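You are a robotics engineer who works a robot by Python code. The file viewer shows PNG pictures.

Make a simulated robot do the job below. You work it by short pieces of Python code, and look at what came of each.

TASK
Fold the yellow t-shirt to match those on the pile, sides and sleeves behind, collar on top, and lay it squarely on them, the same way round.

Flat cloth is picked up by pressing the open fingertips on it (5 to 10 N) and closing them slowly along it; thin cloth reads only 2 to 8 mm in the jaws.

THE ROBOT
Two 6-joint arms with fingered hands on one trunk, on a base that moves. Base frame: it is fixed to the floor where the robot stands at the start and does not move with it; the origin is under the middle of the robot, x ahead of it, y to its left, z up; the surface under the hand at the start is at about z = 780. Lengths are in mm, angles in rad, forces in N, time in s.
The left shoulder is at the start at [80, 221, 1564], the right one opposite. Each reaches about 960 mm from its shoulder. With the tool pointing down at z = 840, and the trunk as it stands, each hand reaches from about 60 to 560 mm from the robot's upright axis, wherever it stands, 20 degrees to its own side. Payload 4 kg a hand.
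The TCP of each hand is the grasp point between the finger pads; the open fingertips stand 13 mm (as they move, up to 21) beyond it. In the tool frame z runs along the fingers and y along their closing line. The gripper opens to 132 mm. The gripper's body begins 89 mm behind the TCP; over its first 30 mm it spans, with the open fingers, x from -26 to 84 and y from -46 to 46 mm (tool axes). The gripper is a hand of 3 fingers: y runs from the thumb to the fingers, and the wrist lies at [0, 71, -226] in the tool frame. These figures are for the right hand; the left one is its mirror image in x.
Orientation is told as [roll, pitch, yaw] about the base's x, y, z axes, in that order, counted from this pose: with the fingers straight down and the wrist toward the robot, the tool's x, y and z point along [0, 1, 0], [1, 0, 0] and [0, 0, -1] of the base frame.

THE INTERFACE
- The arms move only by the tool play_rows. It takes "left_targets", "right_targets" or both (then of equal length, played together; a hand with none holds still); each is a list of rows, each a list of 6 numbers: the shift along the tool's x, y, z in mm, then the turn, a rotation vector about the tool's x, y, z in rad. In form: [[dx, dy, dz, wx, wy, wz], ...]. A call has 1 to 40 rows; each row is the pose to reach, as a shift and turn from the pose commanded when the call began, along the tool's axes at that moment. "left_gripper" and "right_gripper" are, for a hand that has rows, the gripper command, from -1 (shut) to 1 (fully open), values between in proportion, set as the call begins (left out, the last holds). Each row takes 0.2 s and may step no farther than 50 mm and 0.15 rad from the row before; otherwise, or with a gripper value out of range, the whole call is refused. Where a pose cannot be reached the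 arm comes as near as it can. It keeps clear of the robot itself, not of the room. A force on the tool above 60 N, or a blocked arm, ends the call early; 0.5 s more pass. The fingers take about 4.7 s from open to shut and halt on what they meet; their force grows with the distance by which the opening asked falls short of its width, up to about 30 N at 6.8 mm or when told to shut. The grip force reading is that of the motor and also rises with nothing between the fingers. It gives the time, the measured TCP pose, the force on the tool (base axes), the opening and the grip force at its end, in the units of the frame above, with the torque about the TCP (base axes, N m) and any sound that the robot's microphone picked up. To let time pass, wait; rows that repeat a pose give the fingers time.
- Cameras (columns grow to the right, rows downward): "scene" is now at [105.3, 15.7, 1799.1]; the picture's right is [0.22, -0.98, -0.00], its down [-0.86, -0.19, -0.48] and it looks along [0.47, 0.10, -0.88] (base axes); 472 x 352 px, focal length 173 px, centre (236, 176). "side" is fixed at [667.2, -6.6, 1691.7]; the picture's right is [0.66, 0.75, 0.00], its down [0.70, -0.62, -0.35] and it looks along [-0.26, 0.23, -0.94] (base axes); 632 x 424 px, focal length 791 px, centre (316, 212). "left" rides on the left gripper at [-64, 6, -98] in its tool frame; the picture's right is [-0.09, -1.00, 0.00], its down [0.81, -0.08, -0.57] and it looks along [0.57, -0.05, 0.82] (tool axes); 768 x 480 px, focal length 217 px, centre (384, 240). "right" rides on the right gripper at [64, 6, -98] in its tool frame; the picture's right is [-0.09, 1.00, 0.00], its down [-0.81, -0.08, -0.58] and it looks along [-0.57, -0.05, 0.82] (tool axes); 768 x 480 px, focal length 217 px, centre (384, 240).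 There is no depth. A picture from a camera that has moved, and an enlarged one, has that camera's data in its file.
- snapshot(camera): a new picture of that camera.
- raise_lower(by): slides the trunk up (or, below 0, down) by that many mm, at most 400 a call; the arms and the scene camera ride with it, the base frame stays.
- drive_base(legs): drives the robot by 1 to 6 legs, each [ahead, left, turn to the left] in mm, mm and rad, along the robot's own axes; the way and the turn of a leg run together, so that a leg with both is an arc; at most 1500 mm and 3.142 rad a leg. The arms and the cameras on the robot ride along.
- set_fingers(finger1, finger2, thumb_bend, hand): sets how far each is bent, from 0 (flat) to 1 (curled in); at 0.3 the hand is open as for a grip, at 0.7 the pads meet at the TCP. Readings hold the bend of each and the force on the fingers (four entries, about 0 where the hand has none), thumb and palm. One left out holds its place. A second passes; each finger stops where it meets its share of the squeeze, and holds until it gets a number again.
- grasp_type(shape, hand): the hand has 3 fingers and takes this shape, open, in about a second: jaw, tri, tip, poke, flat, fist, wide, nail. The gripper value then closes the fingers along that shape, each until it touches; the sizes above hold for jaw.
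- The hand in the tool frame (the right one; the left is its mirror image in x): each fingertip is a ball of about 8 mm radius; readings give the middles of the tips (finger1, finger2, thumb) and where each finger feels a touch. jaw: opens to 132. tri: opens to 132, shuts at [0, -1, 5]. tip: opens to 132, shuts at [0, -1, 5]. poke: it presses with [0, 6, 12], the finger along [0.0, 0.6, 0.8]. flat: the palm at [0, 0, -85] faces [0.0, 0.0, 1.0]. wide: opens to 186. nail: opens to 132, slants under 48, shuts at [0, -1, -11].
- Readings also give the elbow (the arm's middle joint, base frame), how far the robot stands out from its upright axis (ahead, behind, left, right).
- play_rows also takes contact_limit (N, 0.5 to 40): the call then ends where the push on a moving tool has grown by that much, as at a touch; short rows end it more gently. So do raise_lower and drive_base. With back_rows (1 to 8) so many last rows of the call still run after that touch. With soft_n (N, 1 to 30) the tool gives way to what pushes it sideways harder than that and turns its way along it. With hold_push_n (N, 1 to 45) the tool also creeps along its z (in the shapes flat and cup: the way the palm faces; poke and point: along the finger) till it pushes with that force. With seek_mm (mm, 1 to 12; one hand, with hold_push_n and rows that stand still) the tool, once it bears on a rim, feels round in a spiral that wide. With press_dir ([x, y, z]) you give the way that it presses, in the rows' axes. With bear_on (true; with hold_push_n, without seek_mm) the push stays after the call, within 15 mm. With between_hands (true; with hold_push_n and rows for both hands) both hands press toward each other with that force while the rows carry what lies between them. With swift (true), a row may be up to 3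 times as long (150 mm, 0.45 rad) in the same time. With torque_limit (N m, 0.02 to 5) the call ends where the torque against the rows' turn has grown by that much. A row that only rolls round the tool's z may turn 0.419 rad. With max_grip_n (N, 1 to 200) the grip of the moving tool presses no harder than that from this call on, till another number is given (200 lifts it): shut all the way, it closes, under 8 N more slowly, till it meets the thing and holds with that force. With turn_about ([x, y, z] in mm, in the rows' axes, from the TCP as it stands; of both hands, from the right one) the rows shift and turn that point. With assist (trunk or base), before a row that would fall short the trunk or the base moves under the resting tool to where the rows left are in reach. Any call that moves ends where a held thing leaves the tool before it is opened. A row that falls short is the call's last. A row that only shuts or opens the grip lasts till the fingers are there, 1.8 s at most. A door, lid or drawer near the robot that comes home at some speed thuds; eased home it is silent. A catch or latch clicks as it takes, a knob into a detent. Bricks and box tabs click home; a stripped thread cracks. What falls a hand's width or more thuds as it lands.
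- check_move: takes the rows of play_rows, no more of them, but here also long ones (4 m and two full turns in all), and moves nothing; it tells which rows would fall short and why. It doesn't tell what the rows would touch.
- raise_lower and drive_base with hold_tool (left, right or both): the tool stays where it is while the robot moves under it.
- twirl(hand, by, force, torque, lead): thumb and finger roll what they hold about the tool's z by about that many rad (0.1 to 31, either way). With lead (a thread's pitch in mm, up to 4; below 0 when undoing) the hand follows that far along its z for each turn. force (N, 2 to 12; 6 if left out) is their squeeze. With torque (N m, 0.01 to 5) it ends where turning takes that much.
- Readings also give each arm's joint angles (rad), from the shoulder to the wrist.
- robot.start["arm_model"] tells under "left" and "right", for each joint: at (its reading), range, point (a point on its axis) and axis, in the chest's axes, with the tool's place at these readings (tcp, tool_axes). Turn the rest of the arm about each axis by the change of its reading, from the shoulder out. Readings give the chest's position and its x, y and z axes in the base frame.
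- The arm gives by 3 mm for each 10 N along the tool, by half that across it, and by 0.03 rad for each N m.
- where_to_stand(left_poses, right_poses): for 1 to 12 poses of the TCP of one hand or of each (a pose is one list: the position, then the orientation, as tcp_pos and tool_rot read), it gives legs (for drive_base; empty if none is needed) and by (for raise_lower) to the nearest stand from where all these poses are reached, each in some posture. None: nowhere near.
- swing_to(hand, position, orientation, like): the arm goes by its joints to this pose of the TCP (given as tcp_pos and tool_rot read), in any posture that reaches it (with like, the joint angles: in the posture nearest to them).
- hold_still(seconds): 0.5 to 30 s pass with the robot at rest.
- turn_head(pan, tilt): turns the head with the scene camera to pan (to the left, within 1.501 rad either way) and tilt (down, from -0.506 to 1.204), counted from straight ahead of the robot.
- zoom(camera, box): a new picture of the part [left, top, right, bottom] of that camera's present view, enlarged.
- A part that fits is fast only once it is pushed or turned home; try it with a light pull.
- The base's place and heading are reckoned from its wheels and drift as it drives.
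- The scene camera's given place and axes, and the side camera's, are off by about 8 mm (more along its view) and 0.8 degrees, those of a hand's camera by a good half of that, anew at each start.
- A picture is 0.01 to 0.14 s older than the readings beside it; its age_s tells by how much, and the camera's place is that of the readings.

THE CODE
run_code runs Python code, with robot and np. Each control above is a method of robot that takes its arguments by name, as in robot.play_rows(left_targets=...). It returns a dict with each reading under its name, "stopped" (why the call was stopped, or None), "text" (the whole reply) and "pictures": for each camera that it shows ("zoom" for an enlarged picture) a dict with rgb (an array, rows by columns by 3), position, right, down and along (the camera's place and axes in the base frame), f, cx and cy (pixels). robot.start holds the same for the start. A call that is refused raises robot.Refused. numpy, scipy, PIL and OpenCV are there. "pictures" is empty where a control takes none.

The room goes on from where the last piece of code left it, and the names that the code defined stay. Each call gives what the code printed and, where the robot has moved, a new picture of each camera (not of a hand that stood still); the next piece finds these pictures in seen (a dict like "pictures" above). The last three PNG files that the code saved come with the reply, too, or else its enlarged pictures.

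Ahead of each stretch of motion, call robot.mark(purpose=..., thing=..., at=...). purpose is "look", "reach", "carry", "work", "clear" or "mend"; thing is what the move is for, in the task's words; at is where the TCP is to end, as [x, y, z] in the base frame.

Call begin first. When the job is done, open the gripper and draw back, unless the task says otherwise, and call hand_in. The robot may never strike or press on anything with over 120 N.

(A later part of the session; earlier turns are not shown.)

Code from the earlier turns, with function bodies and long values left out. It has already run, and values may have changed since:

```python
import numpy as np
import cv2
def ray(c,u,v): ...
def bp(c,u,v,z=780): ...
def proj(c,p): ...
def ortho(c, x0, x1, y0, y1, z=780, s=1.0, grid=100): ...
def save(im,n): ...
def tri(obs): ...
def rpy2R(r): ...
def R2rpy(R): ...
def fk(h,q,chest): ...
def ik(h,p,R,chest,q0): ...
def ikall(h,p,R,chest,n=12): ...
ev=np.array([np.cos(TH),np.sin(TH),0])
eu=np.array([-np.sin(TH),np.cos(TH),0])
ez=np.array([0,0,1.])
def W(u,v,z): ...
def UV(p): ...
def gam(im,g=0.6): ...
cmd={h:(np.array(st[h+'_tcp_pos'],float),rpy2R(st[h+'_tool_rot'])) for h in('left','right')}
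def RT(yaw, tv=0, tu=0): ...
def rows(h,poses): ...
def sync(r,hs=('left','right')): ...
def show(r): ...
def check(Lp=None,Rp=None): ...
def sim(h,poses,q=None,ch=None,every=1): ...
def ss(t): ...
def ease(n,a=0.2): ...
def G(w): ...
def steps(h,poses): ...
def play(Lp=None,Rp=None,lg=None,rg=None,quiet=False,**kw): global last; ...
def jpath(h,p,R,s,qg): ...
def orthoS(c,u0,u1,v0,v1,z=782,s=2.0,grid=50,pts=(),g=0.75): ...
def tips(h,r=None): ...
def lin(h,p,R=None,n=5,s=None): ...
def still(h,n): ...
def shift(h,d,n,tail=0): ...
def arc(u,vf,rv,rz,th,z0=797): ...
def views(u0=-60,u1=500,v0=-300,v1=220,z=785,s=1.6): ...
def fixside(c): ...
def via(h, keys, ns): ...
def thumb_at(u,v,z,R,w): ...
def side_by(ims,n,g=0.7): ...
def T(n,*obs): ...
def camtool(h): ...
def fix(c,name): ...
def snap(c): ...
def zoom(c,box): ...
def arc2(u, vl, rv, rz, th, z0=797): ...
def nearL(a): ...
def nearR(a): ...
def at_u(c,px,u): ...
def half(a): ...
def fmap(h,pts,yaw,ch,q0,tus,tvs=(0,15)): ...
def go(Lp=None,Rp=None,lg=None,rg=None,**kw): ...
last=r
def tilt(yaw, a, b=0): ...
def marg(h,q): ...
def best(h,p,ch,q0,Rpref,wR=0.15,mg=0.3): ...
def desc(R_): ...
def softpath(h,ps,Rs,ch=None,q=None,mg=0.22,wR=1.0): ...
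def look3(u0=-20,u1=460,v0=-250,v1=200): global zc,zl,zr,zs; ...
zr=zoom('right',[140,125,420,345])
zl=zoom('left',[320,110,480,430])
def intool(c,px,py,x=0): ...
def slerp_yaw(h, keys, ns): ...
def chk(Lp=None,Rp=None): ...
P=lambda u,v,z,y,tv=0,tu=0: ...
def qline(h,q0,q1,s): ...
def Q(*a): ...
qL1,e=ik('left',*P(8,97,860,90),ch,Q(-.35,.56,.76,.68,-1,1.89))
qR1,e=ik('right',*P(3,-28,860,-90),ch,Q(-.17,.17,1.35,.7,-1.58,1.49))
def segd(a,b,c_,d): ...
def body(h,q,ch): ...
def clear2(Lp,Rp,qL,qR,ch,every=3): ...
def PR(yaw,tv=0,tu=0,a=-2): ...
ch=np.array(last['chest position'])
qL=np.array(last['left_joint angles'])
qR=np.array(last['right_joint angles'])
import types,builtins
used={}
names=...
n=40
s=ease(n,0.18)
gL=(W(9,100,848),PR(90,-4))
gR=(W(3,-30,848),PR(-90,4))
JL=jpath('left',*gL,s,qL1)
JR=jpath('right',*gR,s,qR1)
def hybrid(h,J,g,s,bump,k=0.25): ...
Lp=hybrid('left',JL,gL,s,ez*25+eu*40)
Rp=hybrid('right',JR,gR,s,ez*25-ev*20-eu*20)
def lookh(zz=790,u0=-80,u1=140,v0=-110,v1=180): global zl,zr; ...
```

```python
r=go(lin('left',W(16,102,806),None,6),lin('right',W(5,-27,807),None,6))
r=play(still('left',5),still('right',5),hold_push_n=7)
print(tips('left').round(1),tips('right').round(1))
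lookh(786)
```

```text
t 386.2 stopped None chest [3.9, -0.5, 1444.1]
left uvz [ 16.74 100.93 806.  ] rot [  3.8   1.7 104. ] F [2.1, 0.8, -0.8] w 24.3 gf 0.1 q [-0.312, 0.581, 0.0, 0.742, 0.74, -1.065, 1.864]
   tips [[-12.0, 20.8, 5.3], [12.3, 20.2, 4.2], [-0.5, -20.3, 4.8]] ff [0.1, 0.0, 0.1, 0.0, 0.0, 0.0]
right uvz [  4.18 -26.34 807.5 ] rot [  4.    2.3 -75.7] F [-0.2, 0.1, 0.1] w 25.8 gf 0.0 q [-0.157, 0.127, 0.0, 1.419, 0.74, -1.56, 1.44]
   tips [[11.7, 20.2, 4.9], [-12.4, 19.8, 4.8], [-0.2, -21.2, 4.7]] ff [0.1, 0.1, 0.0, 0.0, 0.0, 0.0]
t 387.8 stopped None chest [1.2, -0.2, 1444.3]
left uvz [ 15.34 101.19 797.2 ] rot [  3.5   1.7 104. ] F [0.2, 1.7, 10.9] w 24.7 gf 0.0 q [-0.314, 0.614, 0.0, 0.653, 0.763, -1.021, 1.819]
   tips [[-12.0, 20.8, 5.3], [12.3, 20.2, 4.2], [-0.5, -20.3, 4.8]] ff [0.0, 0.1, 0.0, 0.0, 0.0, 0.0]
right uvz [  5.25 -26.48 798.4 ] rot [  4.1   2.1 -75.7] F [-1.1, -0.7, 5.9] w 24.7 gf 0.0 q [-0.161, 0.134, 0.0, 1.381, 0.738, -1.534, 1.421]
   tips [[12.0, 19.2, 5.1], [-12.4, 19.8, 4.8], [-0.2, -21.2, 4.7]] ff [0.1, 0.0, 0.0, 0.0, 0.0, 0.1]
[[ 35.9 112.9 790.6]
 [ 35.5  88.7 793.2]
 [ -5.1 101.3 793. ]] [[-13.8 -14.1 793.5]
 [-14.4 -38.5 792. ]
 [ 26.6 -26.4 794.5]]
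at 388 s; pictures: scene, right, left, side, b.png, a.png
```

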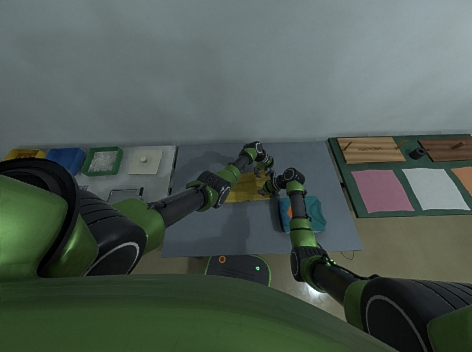

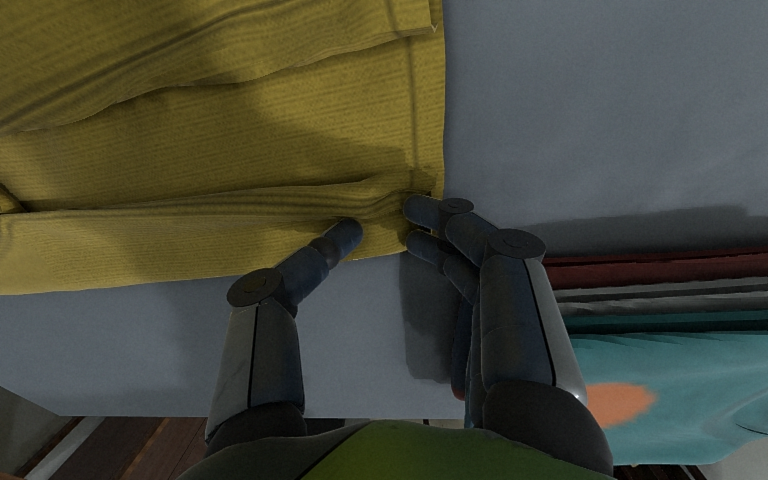

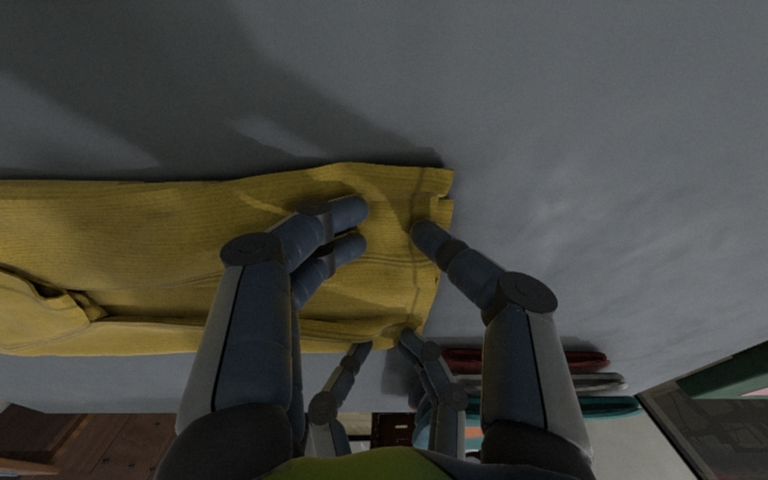

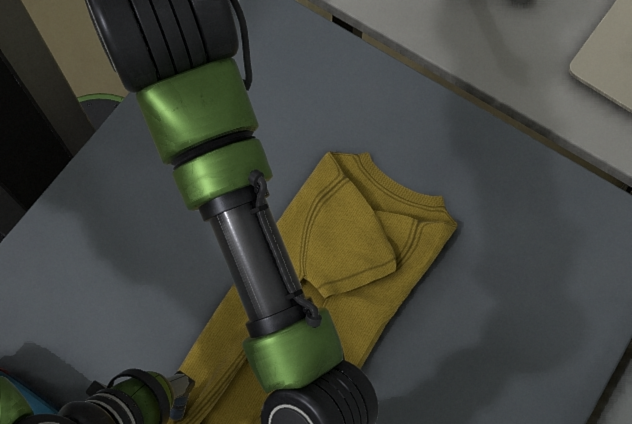

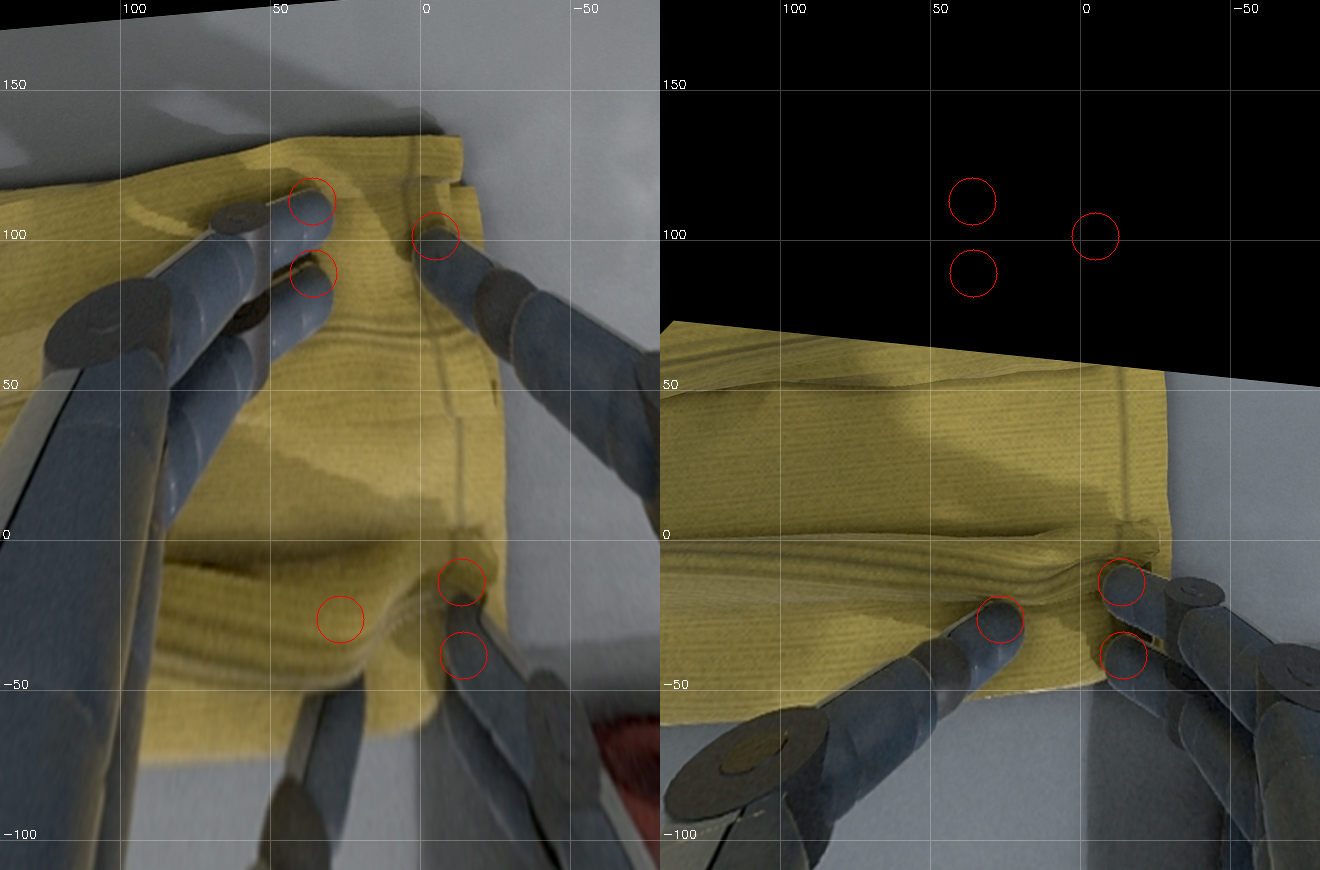

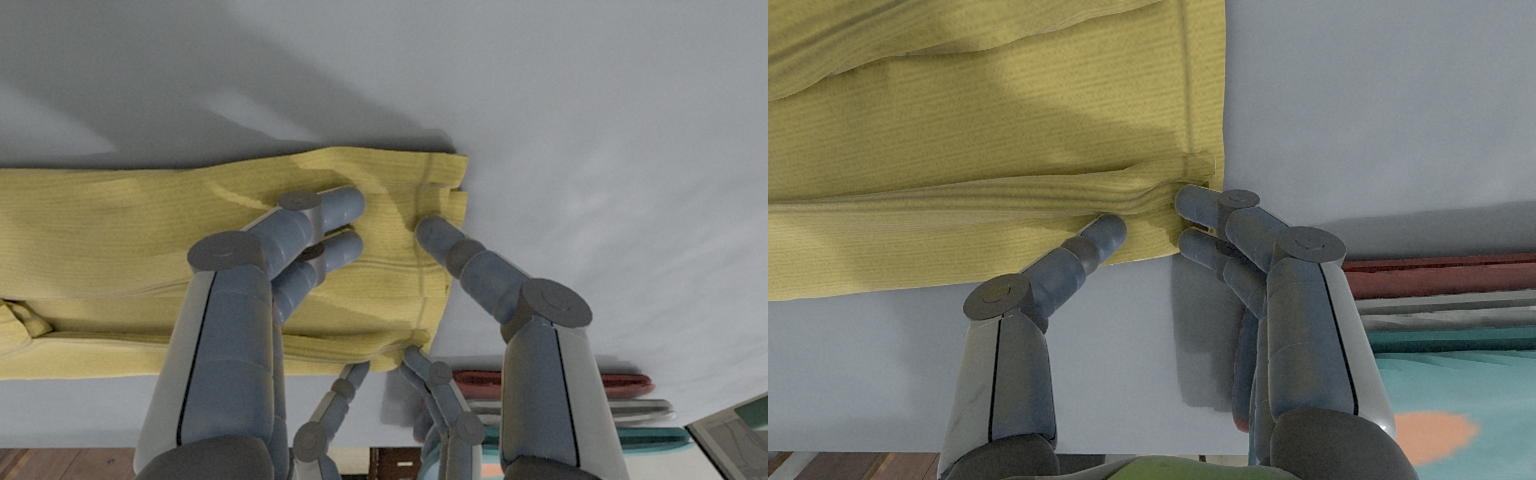

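```python
r=play(still('left',7),still('right',7),lg=-1,rg=-1,hold_push_n=7,max_grip_n=12)
print(tips('left').round(1),tips('right').round(1))
lookh(786)
```

```text
t 391.4 stopped None chest [2.0, -0.1, 1444.2]
left uvz [ 15.   101.31 796.9 ] rot [  3.9   1.9 104.1] F [1.5, 1.3, 6.7] w 1.9 gf 11.2 q [-0.312, 0.618, 0.0, 0.646, 0.768, -1.023, 1.817]
   tips [[-11.3, 3.8, 5.7], [12.2, 6.5, 4.3], [-0.7, -9.5, 2.9]] ff [0.1, 0.0, 0.0, 0.0, 0.1, 0.0]
right uvz [  4.83 -25.25 798.5 ] rot [  4.1   2.3 -75.7] F [0.0, 0.1, 7.9] w 0.0 gf 12.0 q [-0.159, 0.138, 0.0, 1.377, 0.74, -1.538, 1.419]
   tips [[12.3, 1.1, 3.3], [-11.6, 4.7, 5.7], [0.1, -5.1, 5.6]] ff [0.0, 0.0, 0.0, 0.0, 0.0, 0.1]
[[ 18.6 112.2 790.3]
 [ 21.4  88.9 793.2]
 [  5.4 101.8 794.3]] [[  3.9 -12.7 796.1]
 [  0.4 -36.4 791.8]
 [ 10.2 -24.8 793.1]]
at 391 s; pictures: scene, right, left, side, b.png, a.png
```

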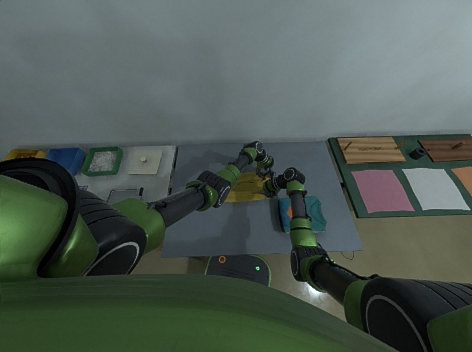

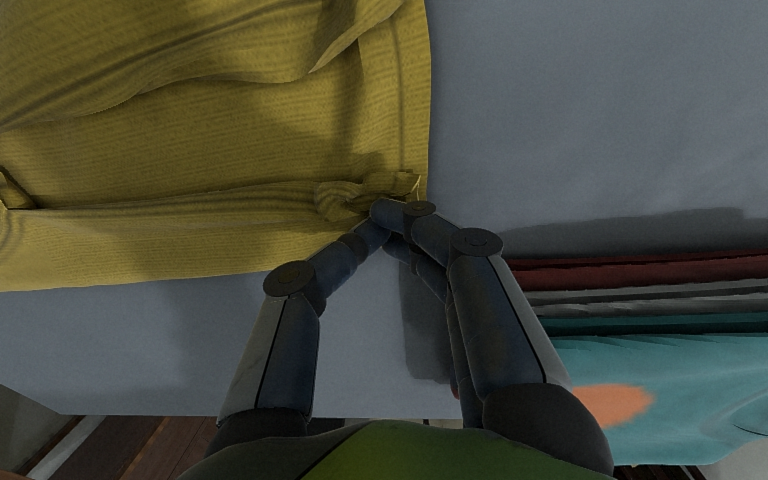

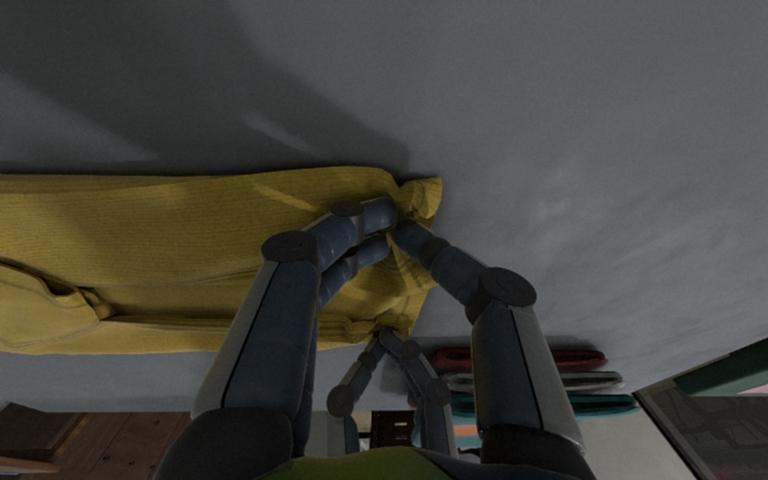

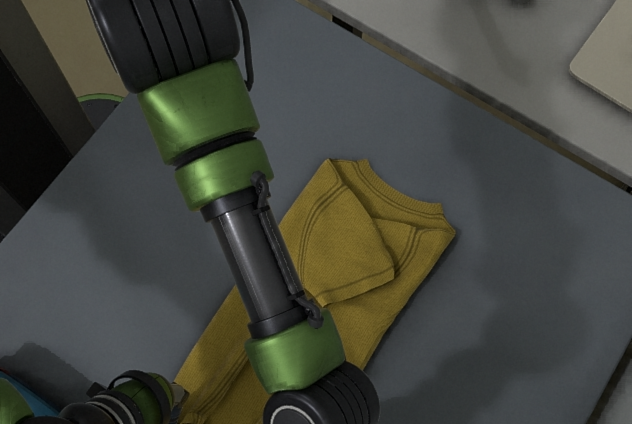

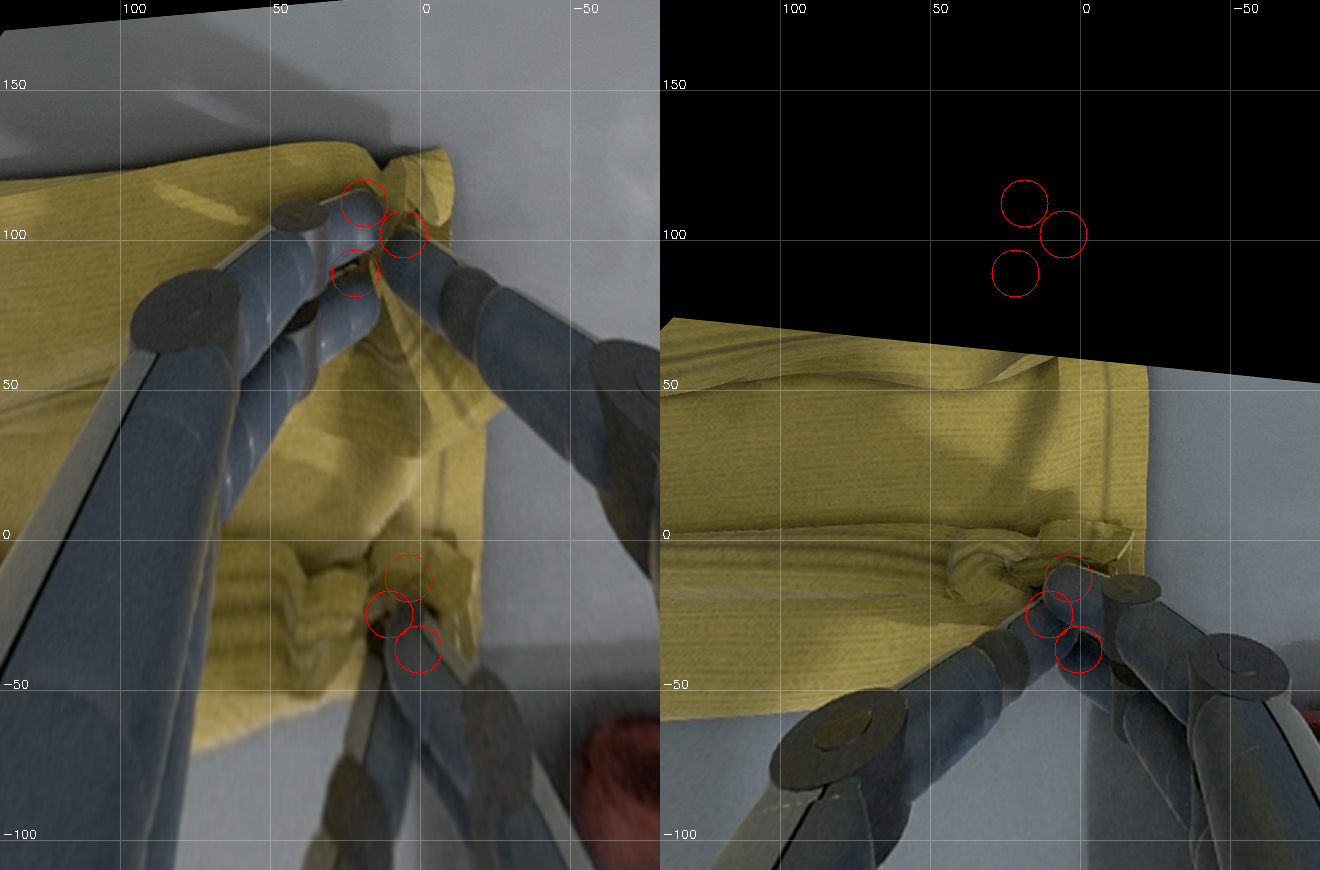

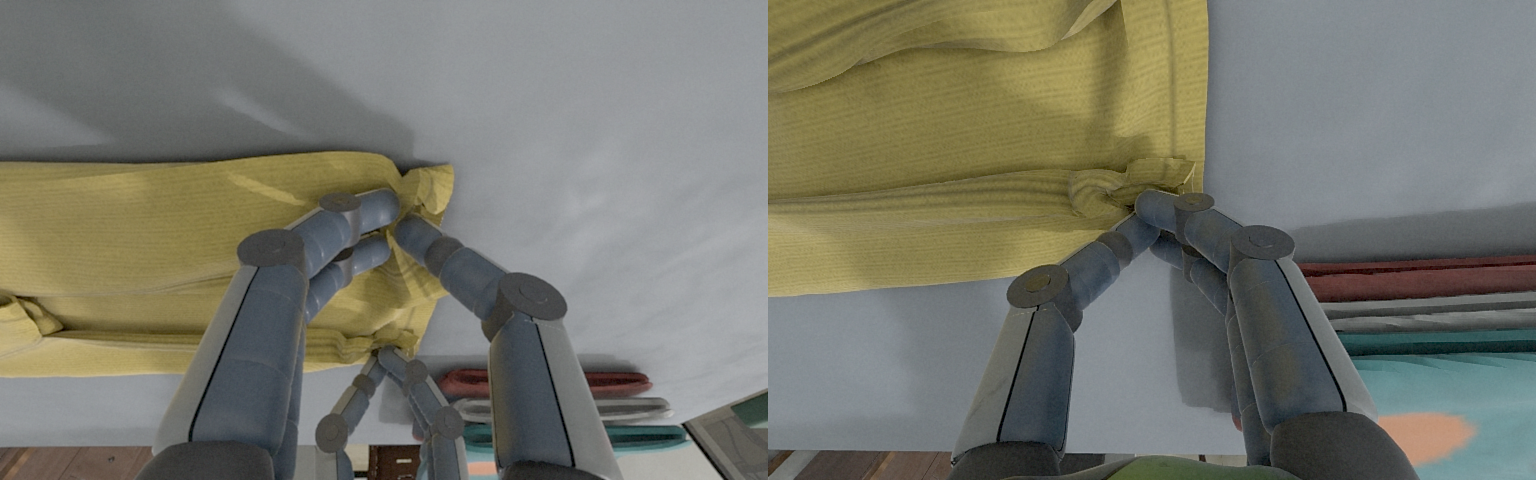

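```python
robot.mark(purpose='work',thing='yellow t-shirt hem',at=W(360,-35,825).tolist())
r=go(lin('left',W(22,101,833),None,5),lin('right',W(12,-26,834),None,5))
zl=zoom('left',[284,140,524,400]);zr=zoom('right',[284,60,524,320])
side_by([zl['rgb'],zr['rgb']],'a.png',0.6)
zc=robot.zoom(camera='scene',box=[230,150,300,215])['pictures']['zoom']
save(gam(cv2.resize(zc['rgb'],None,fx=2,fy=2,interpolation=cv2.INTER_CUBIC),0.7),'c.png')
```

```text
t 392.8 stopped None chest [3.9, -0.4, 1444.2]
left uvz [ 22.93  99.71 830.  ] rot [  4.1   1.7 104. ] F [2.1, 1.0, -1.6] w 0.8 gf 11.7 q [-0.302, 0.532, 0.0, 0.897, 0.71, -1.155, 1.937]
   tips [[-12.5, 4.8, 5.5], [11.1, 5.2, 3.6], [0.1, -9.4, 3.1]] ff [0.0, 0.0, 0.0, 0.0, 0.0, 0.0]
right uvz [ 12.26 -26.46 830.6 ] rot [  4.    2.2 -75.6] F [-0.2, -0.1, -0.7] w 0.0 gf 12.0 q [-0.176, 0.119, 0.0, 1.497, 0.74, -1.599, 1.499]
   tips [[12.1, 2.5, 4.8], [-12.1, 2.1, 6.1], [-0.6, -2.3, 3.8]] ff [0.1, 0.0, 0.1, 0.1, 0.0, 0.0]
at 395 s; pictures: scene, right, left, side, a.png, c.png
```

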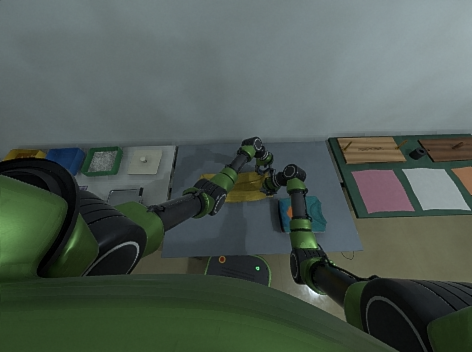

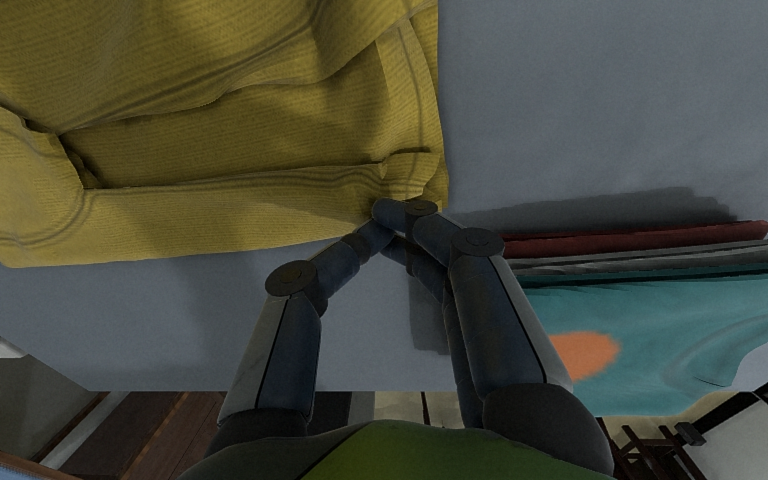

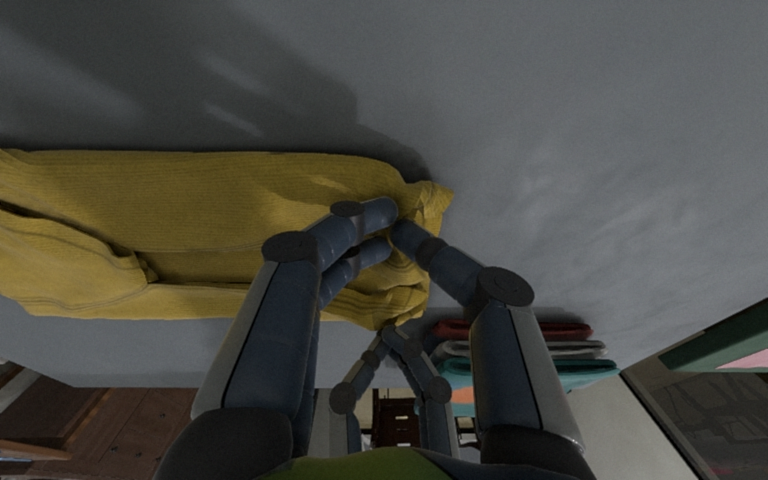

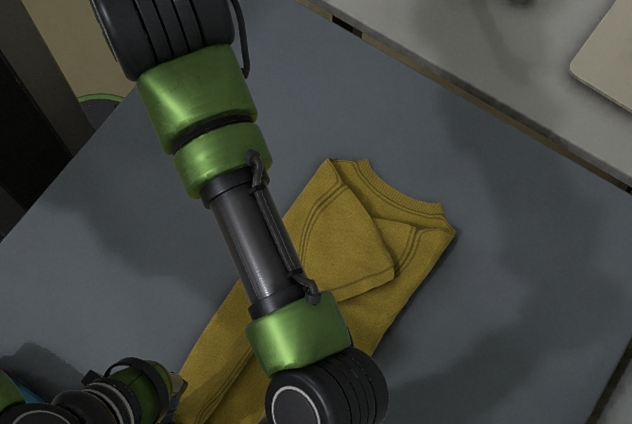

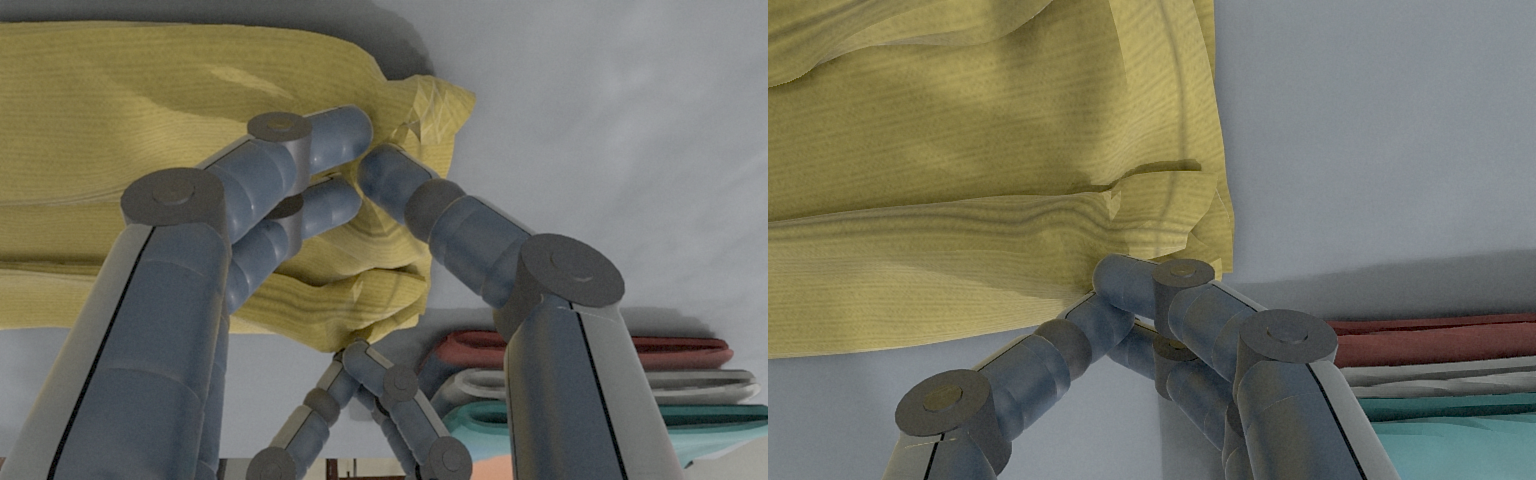

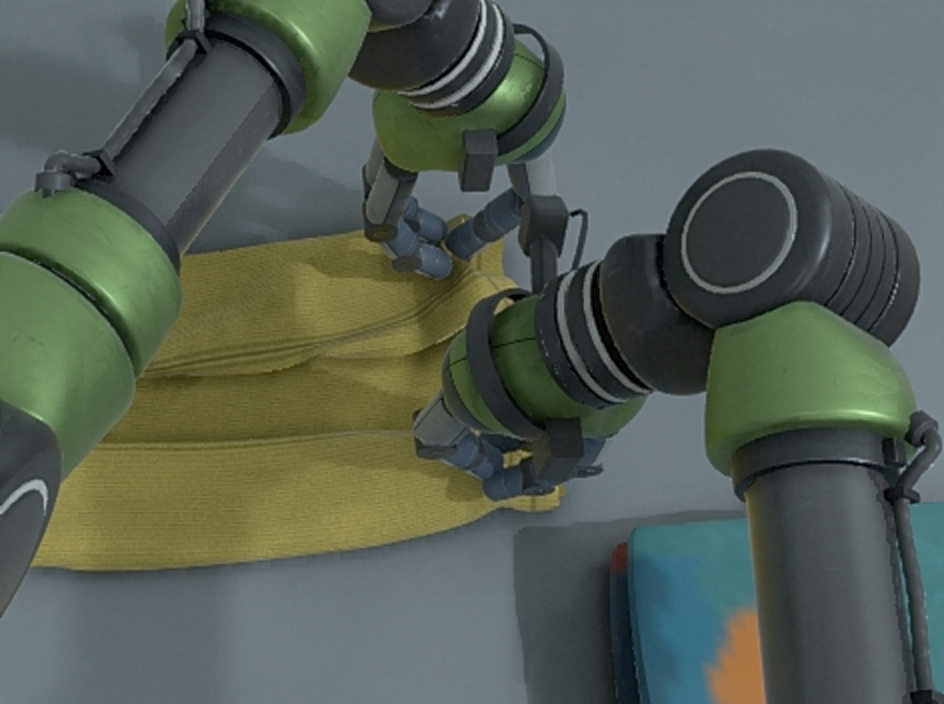

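```python
zl=zoom('left',[340,280,450,370]);zr=zoom('right',[335,140,465,280])
save(gam(zl['rgb'],0.55),'a.png');save(gam(zr['rgb'],0.55),'b.png')
zs=zoom('side',[130,340,240,424]);save(gam(zs['rgb'],0.55),'c.png')
print(last['text'])
```

```text
t: 392.8
left_tcp_pos: [617.1, -24.3, 830.0]
left_tool_rot: [0.072, 0.03, 1.815]
left_force: [2.1, 1.0, -1.6]
left_ft_torque: [-0.2, 0.32, -0.09]
left_grip_width: 0.8
left_gripper_force: 11.7
left_shape: jaw
left_bend: [0.71, 0.71, 0.69]
left_finger forces: [0.0, 0.0, 0.0, 0.0, 0.0, 0.0]
left_fingertips: [[-12.5, 4.8, 5.5], [11.1, 5.2, 3.6], [0.1, -9.4, 3.1]]
left_joint angles: [-0.302, 0.532, 0.0, 0.897, 0.71, -1.155, 1.937]
left_elbow: [293.0, 154.0, 1140.0]
right_tcp_pos: [497.4, -65.6, 830.6]
right_tool_rot: [0.07, 0.038, -1.319]
right_force: [-0.2, -0.1, -0.7]
right_ft_torque: [0.06, -0.01, -0.02]
right_grip_width: 0.0
right_gripper_force: 12.0
right_shape: jaw
right_bend: [0.72, 0.72, 0.7]
right_finger forces: [0.1, 0.0, 0.1, 0.1, 0.0, 0.0]
right_fingertips: [[12.1, 2.5, 4.8], [-12.1, 2.1, 6.1], [-0.6, -2.3, 3.8]]
right_joint angles: [-0.176, 0.119, 0.0, 1.497, 0.74, -1.599, 1.499]
right_elbow: [161.0, -206.0, 1076.0]
left joints allow a turn about the tool's z of: [0.698, -0.698]
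right joints allow a turn about the tool's z of: [1.396, -0.698]
trunk travel left (down, up): [-696.0, 144.0]
robot x, y, heading: [-1.9, -2.4, 0.002]
stands out: [710.0, 290.0, 310.0, 300.0]
chest position: [3.9, -0.4, 1444.2]
chest axes: [[1.0, 0.0, -0.0027], [0.0, 1.0, 0.0003], [0.0027, -0.0003, 1.0]]
head pan, tilt: [0.218, 1.07]
at 398 s; pictures: a.png, b.png, c.png
```

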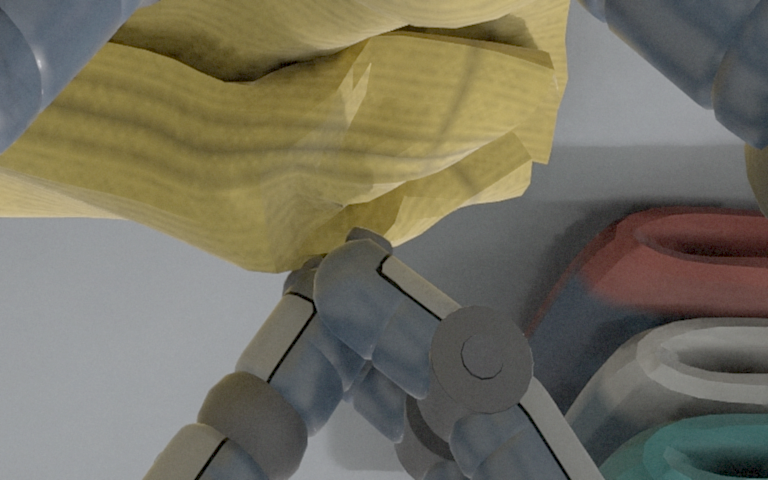

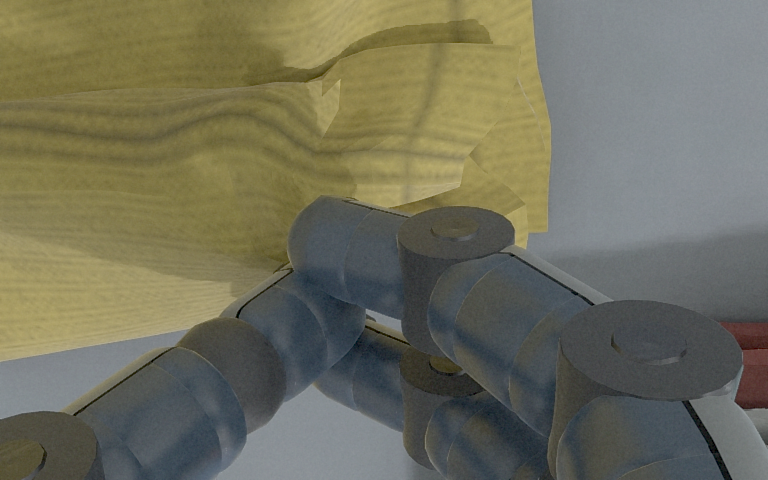

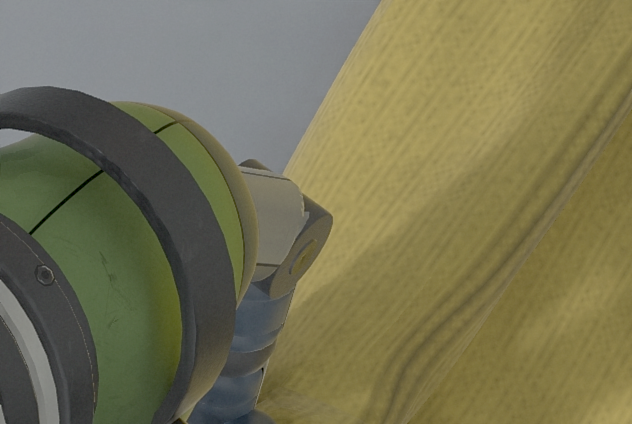

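```python
for px in [(275,272),(530,195),(548,162),(515,132),(370,62),(552,55),(100,217)]:
    print(px,[UV(bp(zl,*px,z)).round(0).tolist() for z in (783,795,805,815)])
T('corner low',(zl,548,162),(zr,548,232))
T('corner b',(zl,530,160),(zr,526,203))
T('corner c',(zl,515,132),(zr,470,155))
T('ruffle',(zl,370,62),(zr,340,80))
T('flap tip',(zl,552,55),(zr,512,46))
print(tips('right'))
r=robot.hold_still(seconds=0.5) if False else None
zc=robot.zoom(camera='scene',box=[255,175,285,200])['pictures']['zoom']
save(gam(cv2.resize(zc['rgb'],None,fx=2,fy=2,interpolation=cv2.INTER_CUBIC),0.6),'c.png')
```

```text
(275, 272) [[21.0, -97.0, 783.0], [22.0, -75.0, 795.0], [23.0, -56.0, 805.0], [24.0, -37.0, 815.0]]
(530, 195) [[-34.0, -60.0, 783.0], [-29.0, -41.0, 795.0], [-24.0, -24.0, 805.0], [-19.0, -8.0, 815.0]]
(548, 162) [[-36.0, -47.0, 783.0], [-30.0, -29.0, 795.0], [-25.0, -13.0, 805.0], [-20.0, 2.0, 815.0]]
(515, 132) [[-26.0, -36.0, 783.0], [-21.0, -19.0, 795.0], [-17.0, -4.0, 805.0], [-12.0, 11.0, 815.0]]
(370, 62) [[7.0, -14.0, 783.0], [10.0, 1.0, 795.0], [12.0, 15.0, 805.0], [14.0, 28.0, 815.0]]
(552, 55) [[-29.0, -10.0, 783.0], [-23.0, 5.0, 795.0], [-19.0, 18.0, 805.0], [-14.0, 31.0, 815.0]]
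(100, 217) [[63.0, -74.0, 783.0], [60.0, -54.0, 795.0], [58.0, -36.0, 805.0], [56.0, -19.0, 815.0]]
corner low [-30.67 -28.04 795.3 ] [1.1, 1.1]
corner b [-24.68 -19.51 800.5 ] [1.4, 1.4]
corner c [-16.54  -8.06 802.5 ] [1.3, 1.3]
ruffle [  8.94   5.4  797.7 ] [1.3, 1.3]
flap tip [-22.48   8.9  797.6 ] [0.5, 0.5]
[[  9.96 -14.05 826.57]
 [ 10.38 -38.1  823.59]
 [ 14.7  -26.81 826.86]]
at 400 s; pictures: c.png
```

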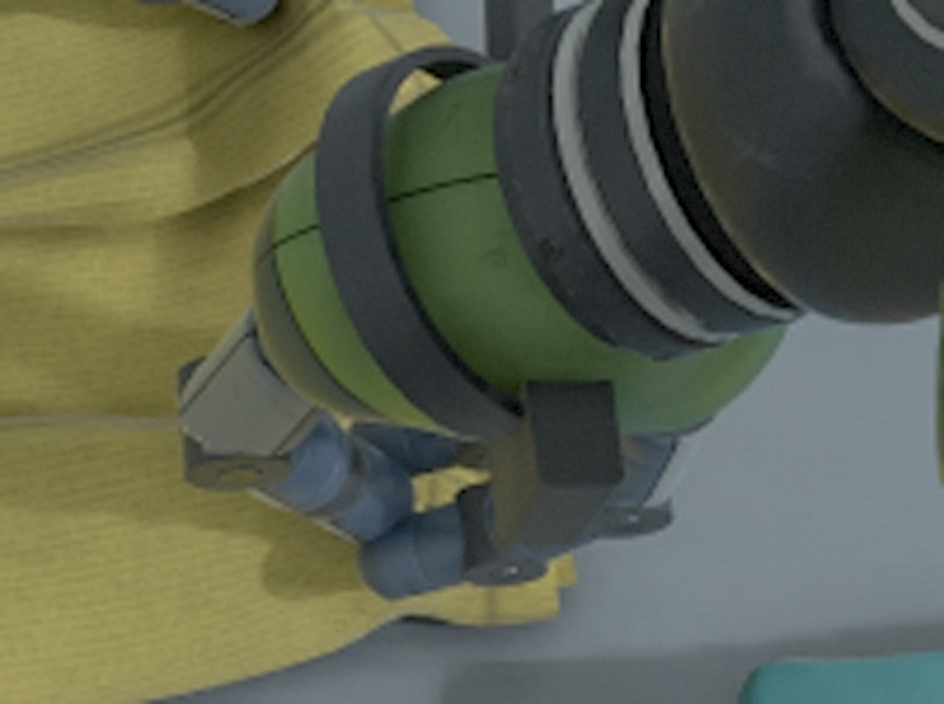

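```python
r=go(None,lin('right',W(18,-28,850),None,3))
zl=zoom('left',[340,290,450,380]);zr=zoom('right',[335,140,465,280])
save(gam(zl['rgb'],0.55),'a.png');save(gam(zr['rgb'],0.55),'b.png')
```

```text
t 402.9 stopped None chest [3.8, -0.3, 1444.2]
left uvz [ 23.05  99.64 829.8 ] rot [  4.1   1.7 104. ] F [1.6, 0.5, -1.8] w 0.8 gf 11.8 q [-0.302, 0.534, 0.0, 0.895, 0.71, -1.155, 1.937]
   tips [[-12.5, 4.8, 5.5], [11.1, 5.2, 3.6], [0.1, -9.4, 3.1]] ff [0.1, 0.1, 0.0, 0.1, 0.1, 0.1]
right uvz [ 18.03 -28.51 846.2 ] rot [  4.    2.2 -75.7] F [0.1, -0.4, -0.7] w 0.0 gf 11.9 q [-0.19, 0.11, 0.0, 1.553, 0.74, -1.625, 1.543]
   tips [[12.1, 2.5, 4.8], [-12.1, 2.1, 6.1], [-0.6, -2.3, 3.8]] ff [0.0, 0.2, 0.1, 0.0, 0.0, 0.0]
at 404 s; pictures: scene, right, side, a.png, b.png
```

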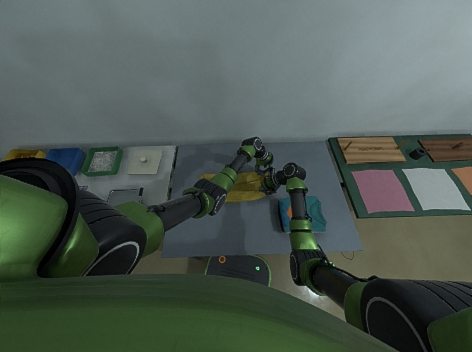

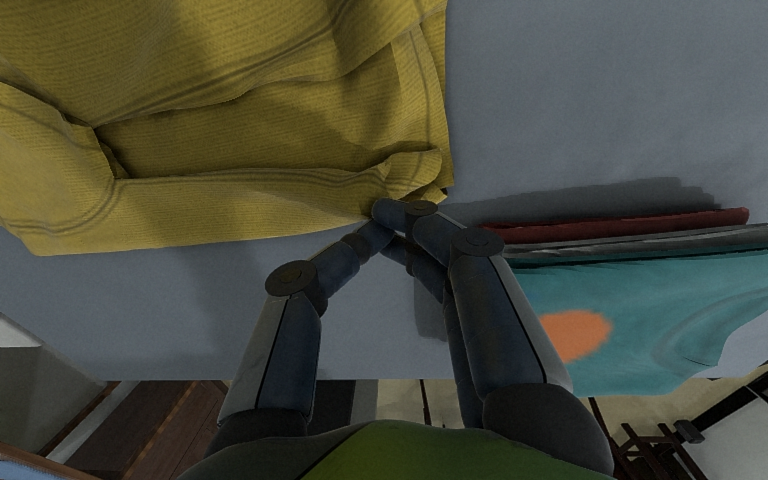

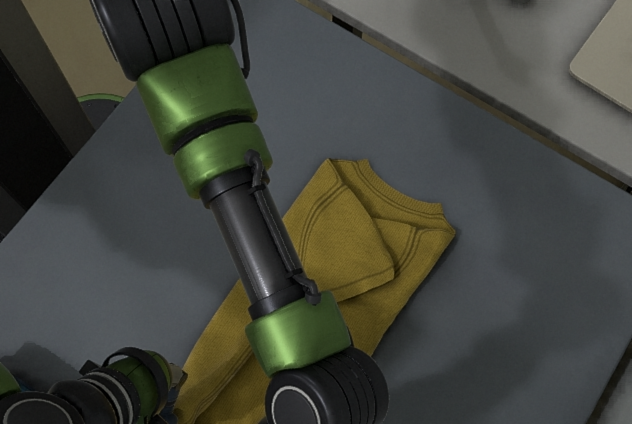

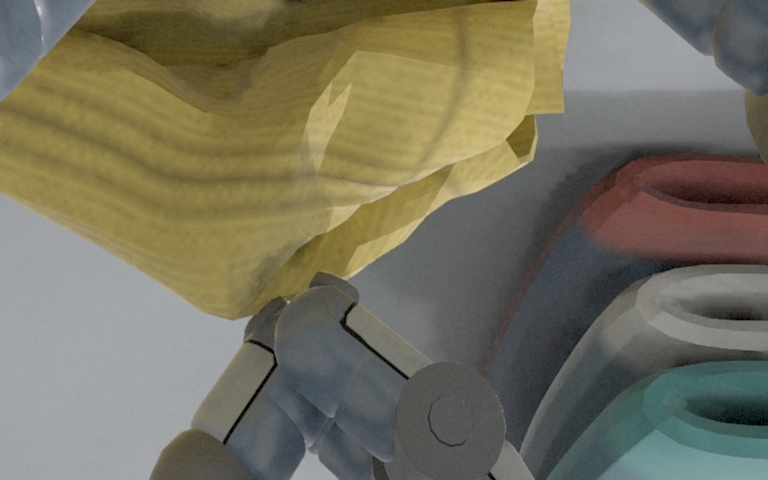

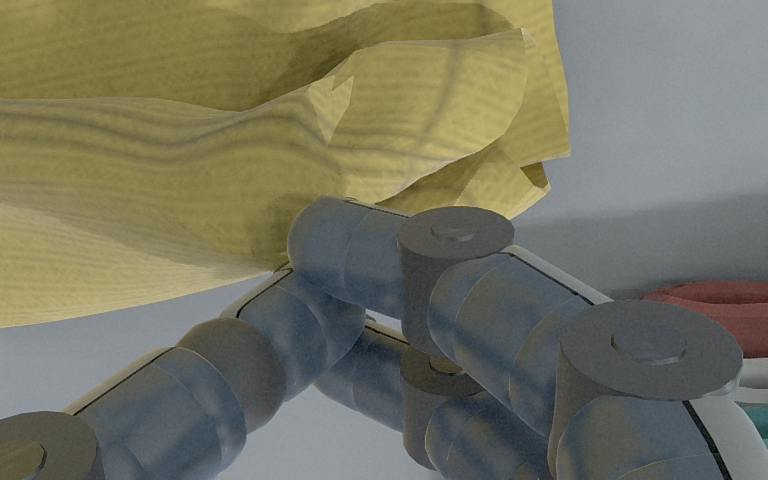

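```python
robot.mark(purpose='mend',thing='yellow t-shirt hem',at=W(6,-26,800).tolist())
r=go(lin('left',W(17,101,812),PR(90,-4),5),lin('right',W(5,-30,810),PR(-90,2,0,1),5))
r=go(None,shift('right',ez*4,2,3),rg=G(26))
lookh(788)
```

```text
t 406.0 stopped None chest [3.9, -0.4, 1444.2]
left uvz [ 17.67  99.72 809.  ] rot [  4.3   2.1 104.5] F [2.4, 0.4, -0.8] w 0.8 gf 12.2 q [-0.307, 0.571, 0.0, 0.766, 0.745, -1.077, 1.878]
   tips [[-12.5, 4.8, 5.5], [11.1, 5.2, 3.6], [0.1, -9.4, 3.1]] ff [0.0, 0.1, 0.0, 0.1, 0.0, 0.1]
right uvz [  5.6  -30.73 806.3 ] rot [  1.9  -1.3 -75.7] F [-0.3, 0.1, 0.1] w 0.0 gf 11.8 q [-0.194, 0.134, 0.0, 1.422, 0.675, -1.567, 1.494]
   tips [[12.1, 2.5, 4.8], [-12.1, 2.1, 6.1], [-0.6, -2.3, 3.8]] ff [0.1, 0.0, 0.0, 0.1, 0.0, 0.0]
t 407.2 stopped None chest [3.9, -0.4, 1444.2]
left uvz [ 17.74  99.84 808.9 ] rot [  4.3   2.1 104.5] F [1.8, 0.8, -0.9] w 0.8 gf 12.3 q [-0.307, 0.571, 0.0, 0.766, 0.745, -1.077, 1.878]
   tips [[-12.5, 4.8, 5.5], [11.1, 5.2, 3.6], [0.1, -9.4, 3.1]] ff [0.0, 0.1, 0.0, 0.1, 0.0, 0.0]
right uvz [  4.53 -31.   810.8 ] rot [  1.9  -1.3 -75.7] F [-0.5, 0.2, -0.2] w 25.5 gf 0.1 q [-0.192, 0.131, 0.0, 1.438, 0.675, -1.58, 1.501]
   tips [[11.9, 20.9, 5.1], [-12.3, 19.6, 5.6], [-0.5, -22.0, 3.8]] ff [0.0, 0.1, 0.0, 0.0, 0.1, 0.0]
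at 407 s; pictures: scene, right, left, side, b.png, a.png
```

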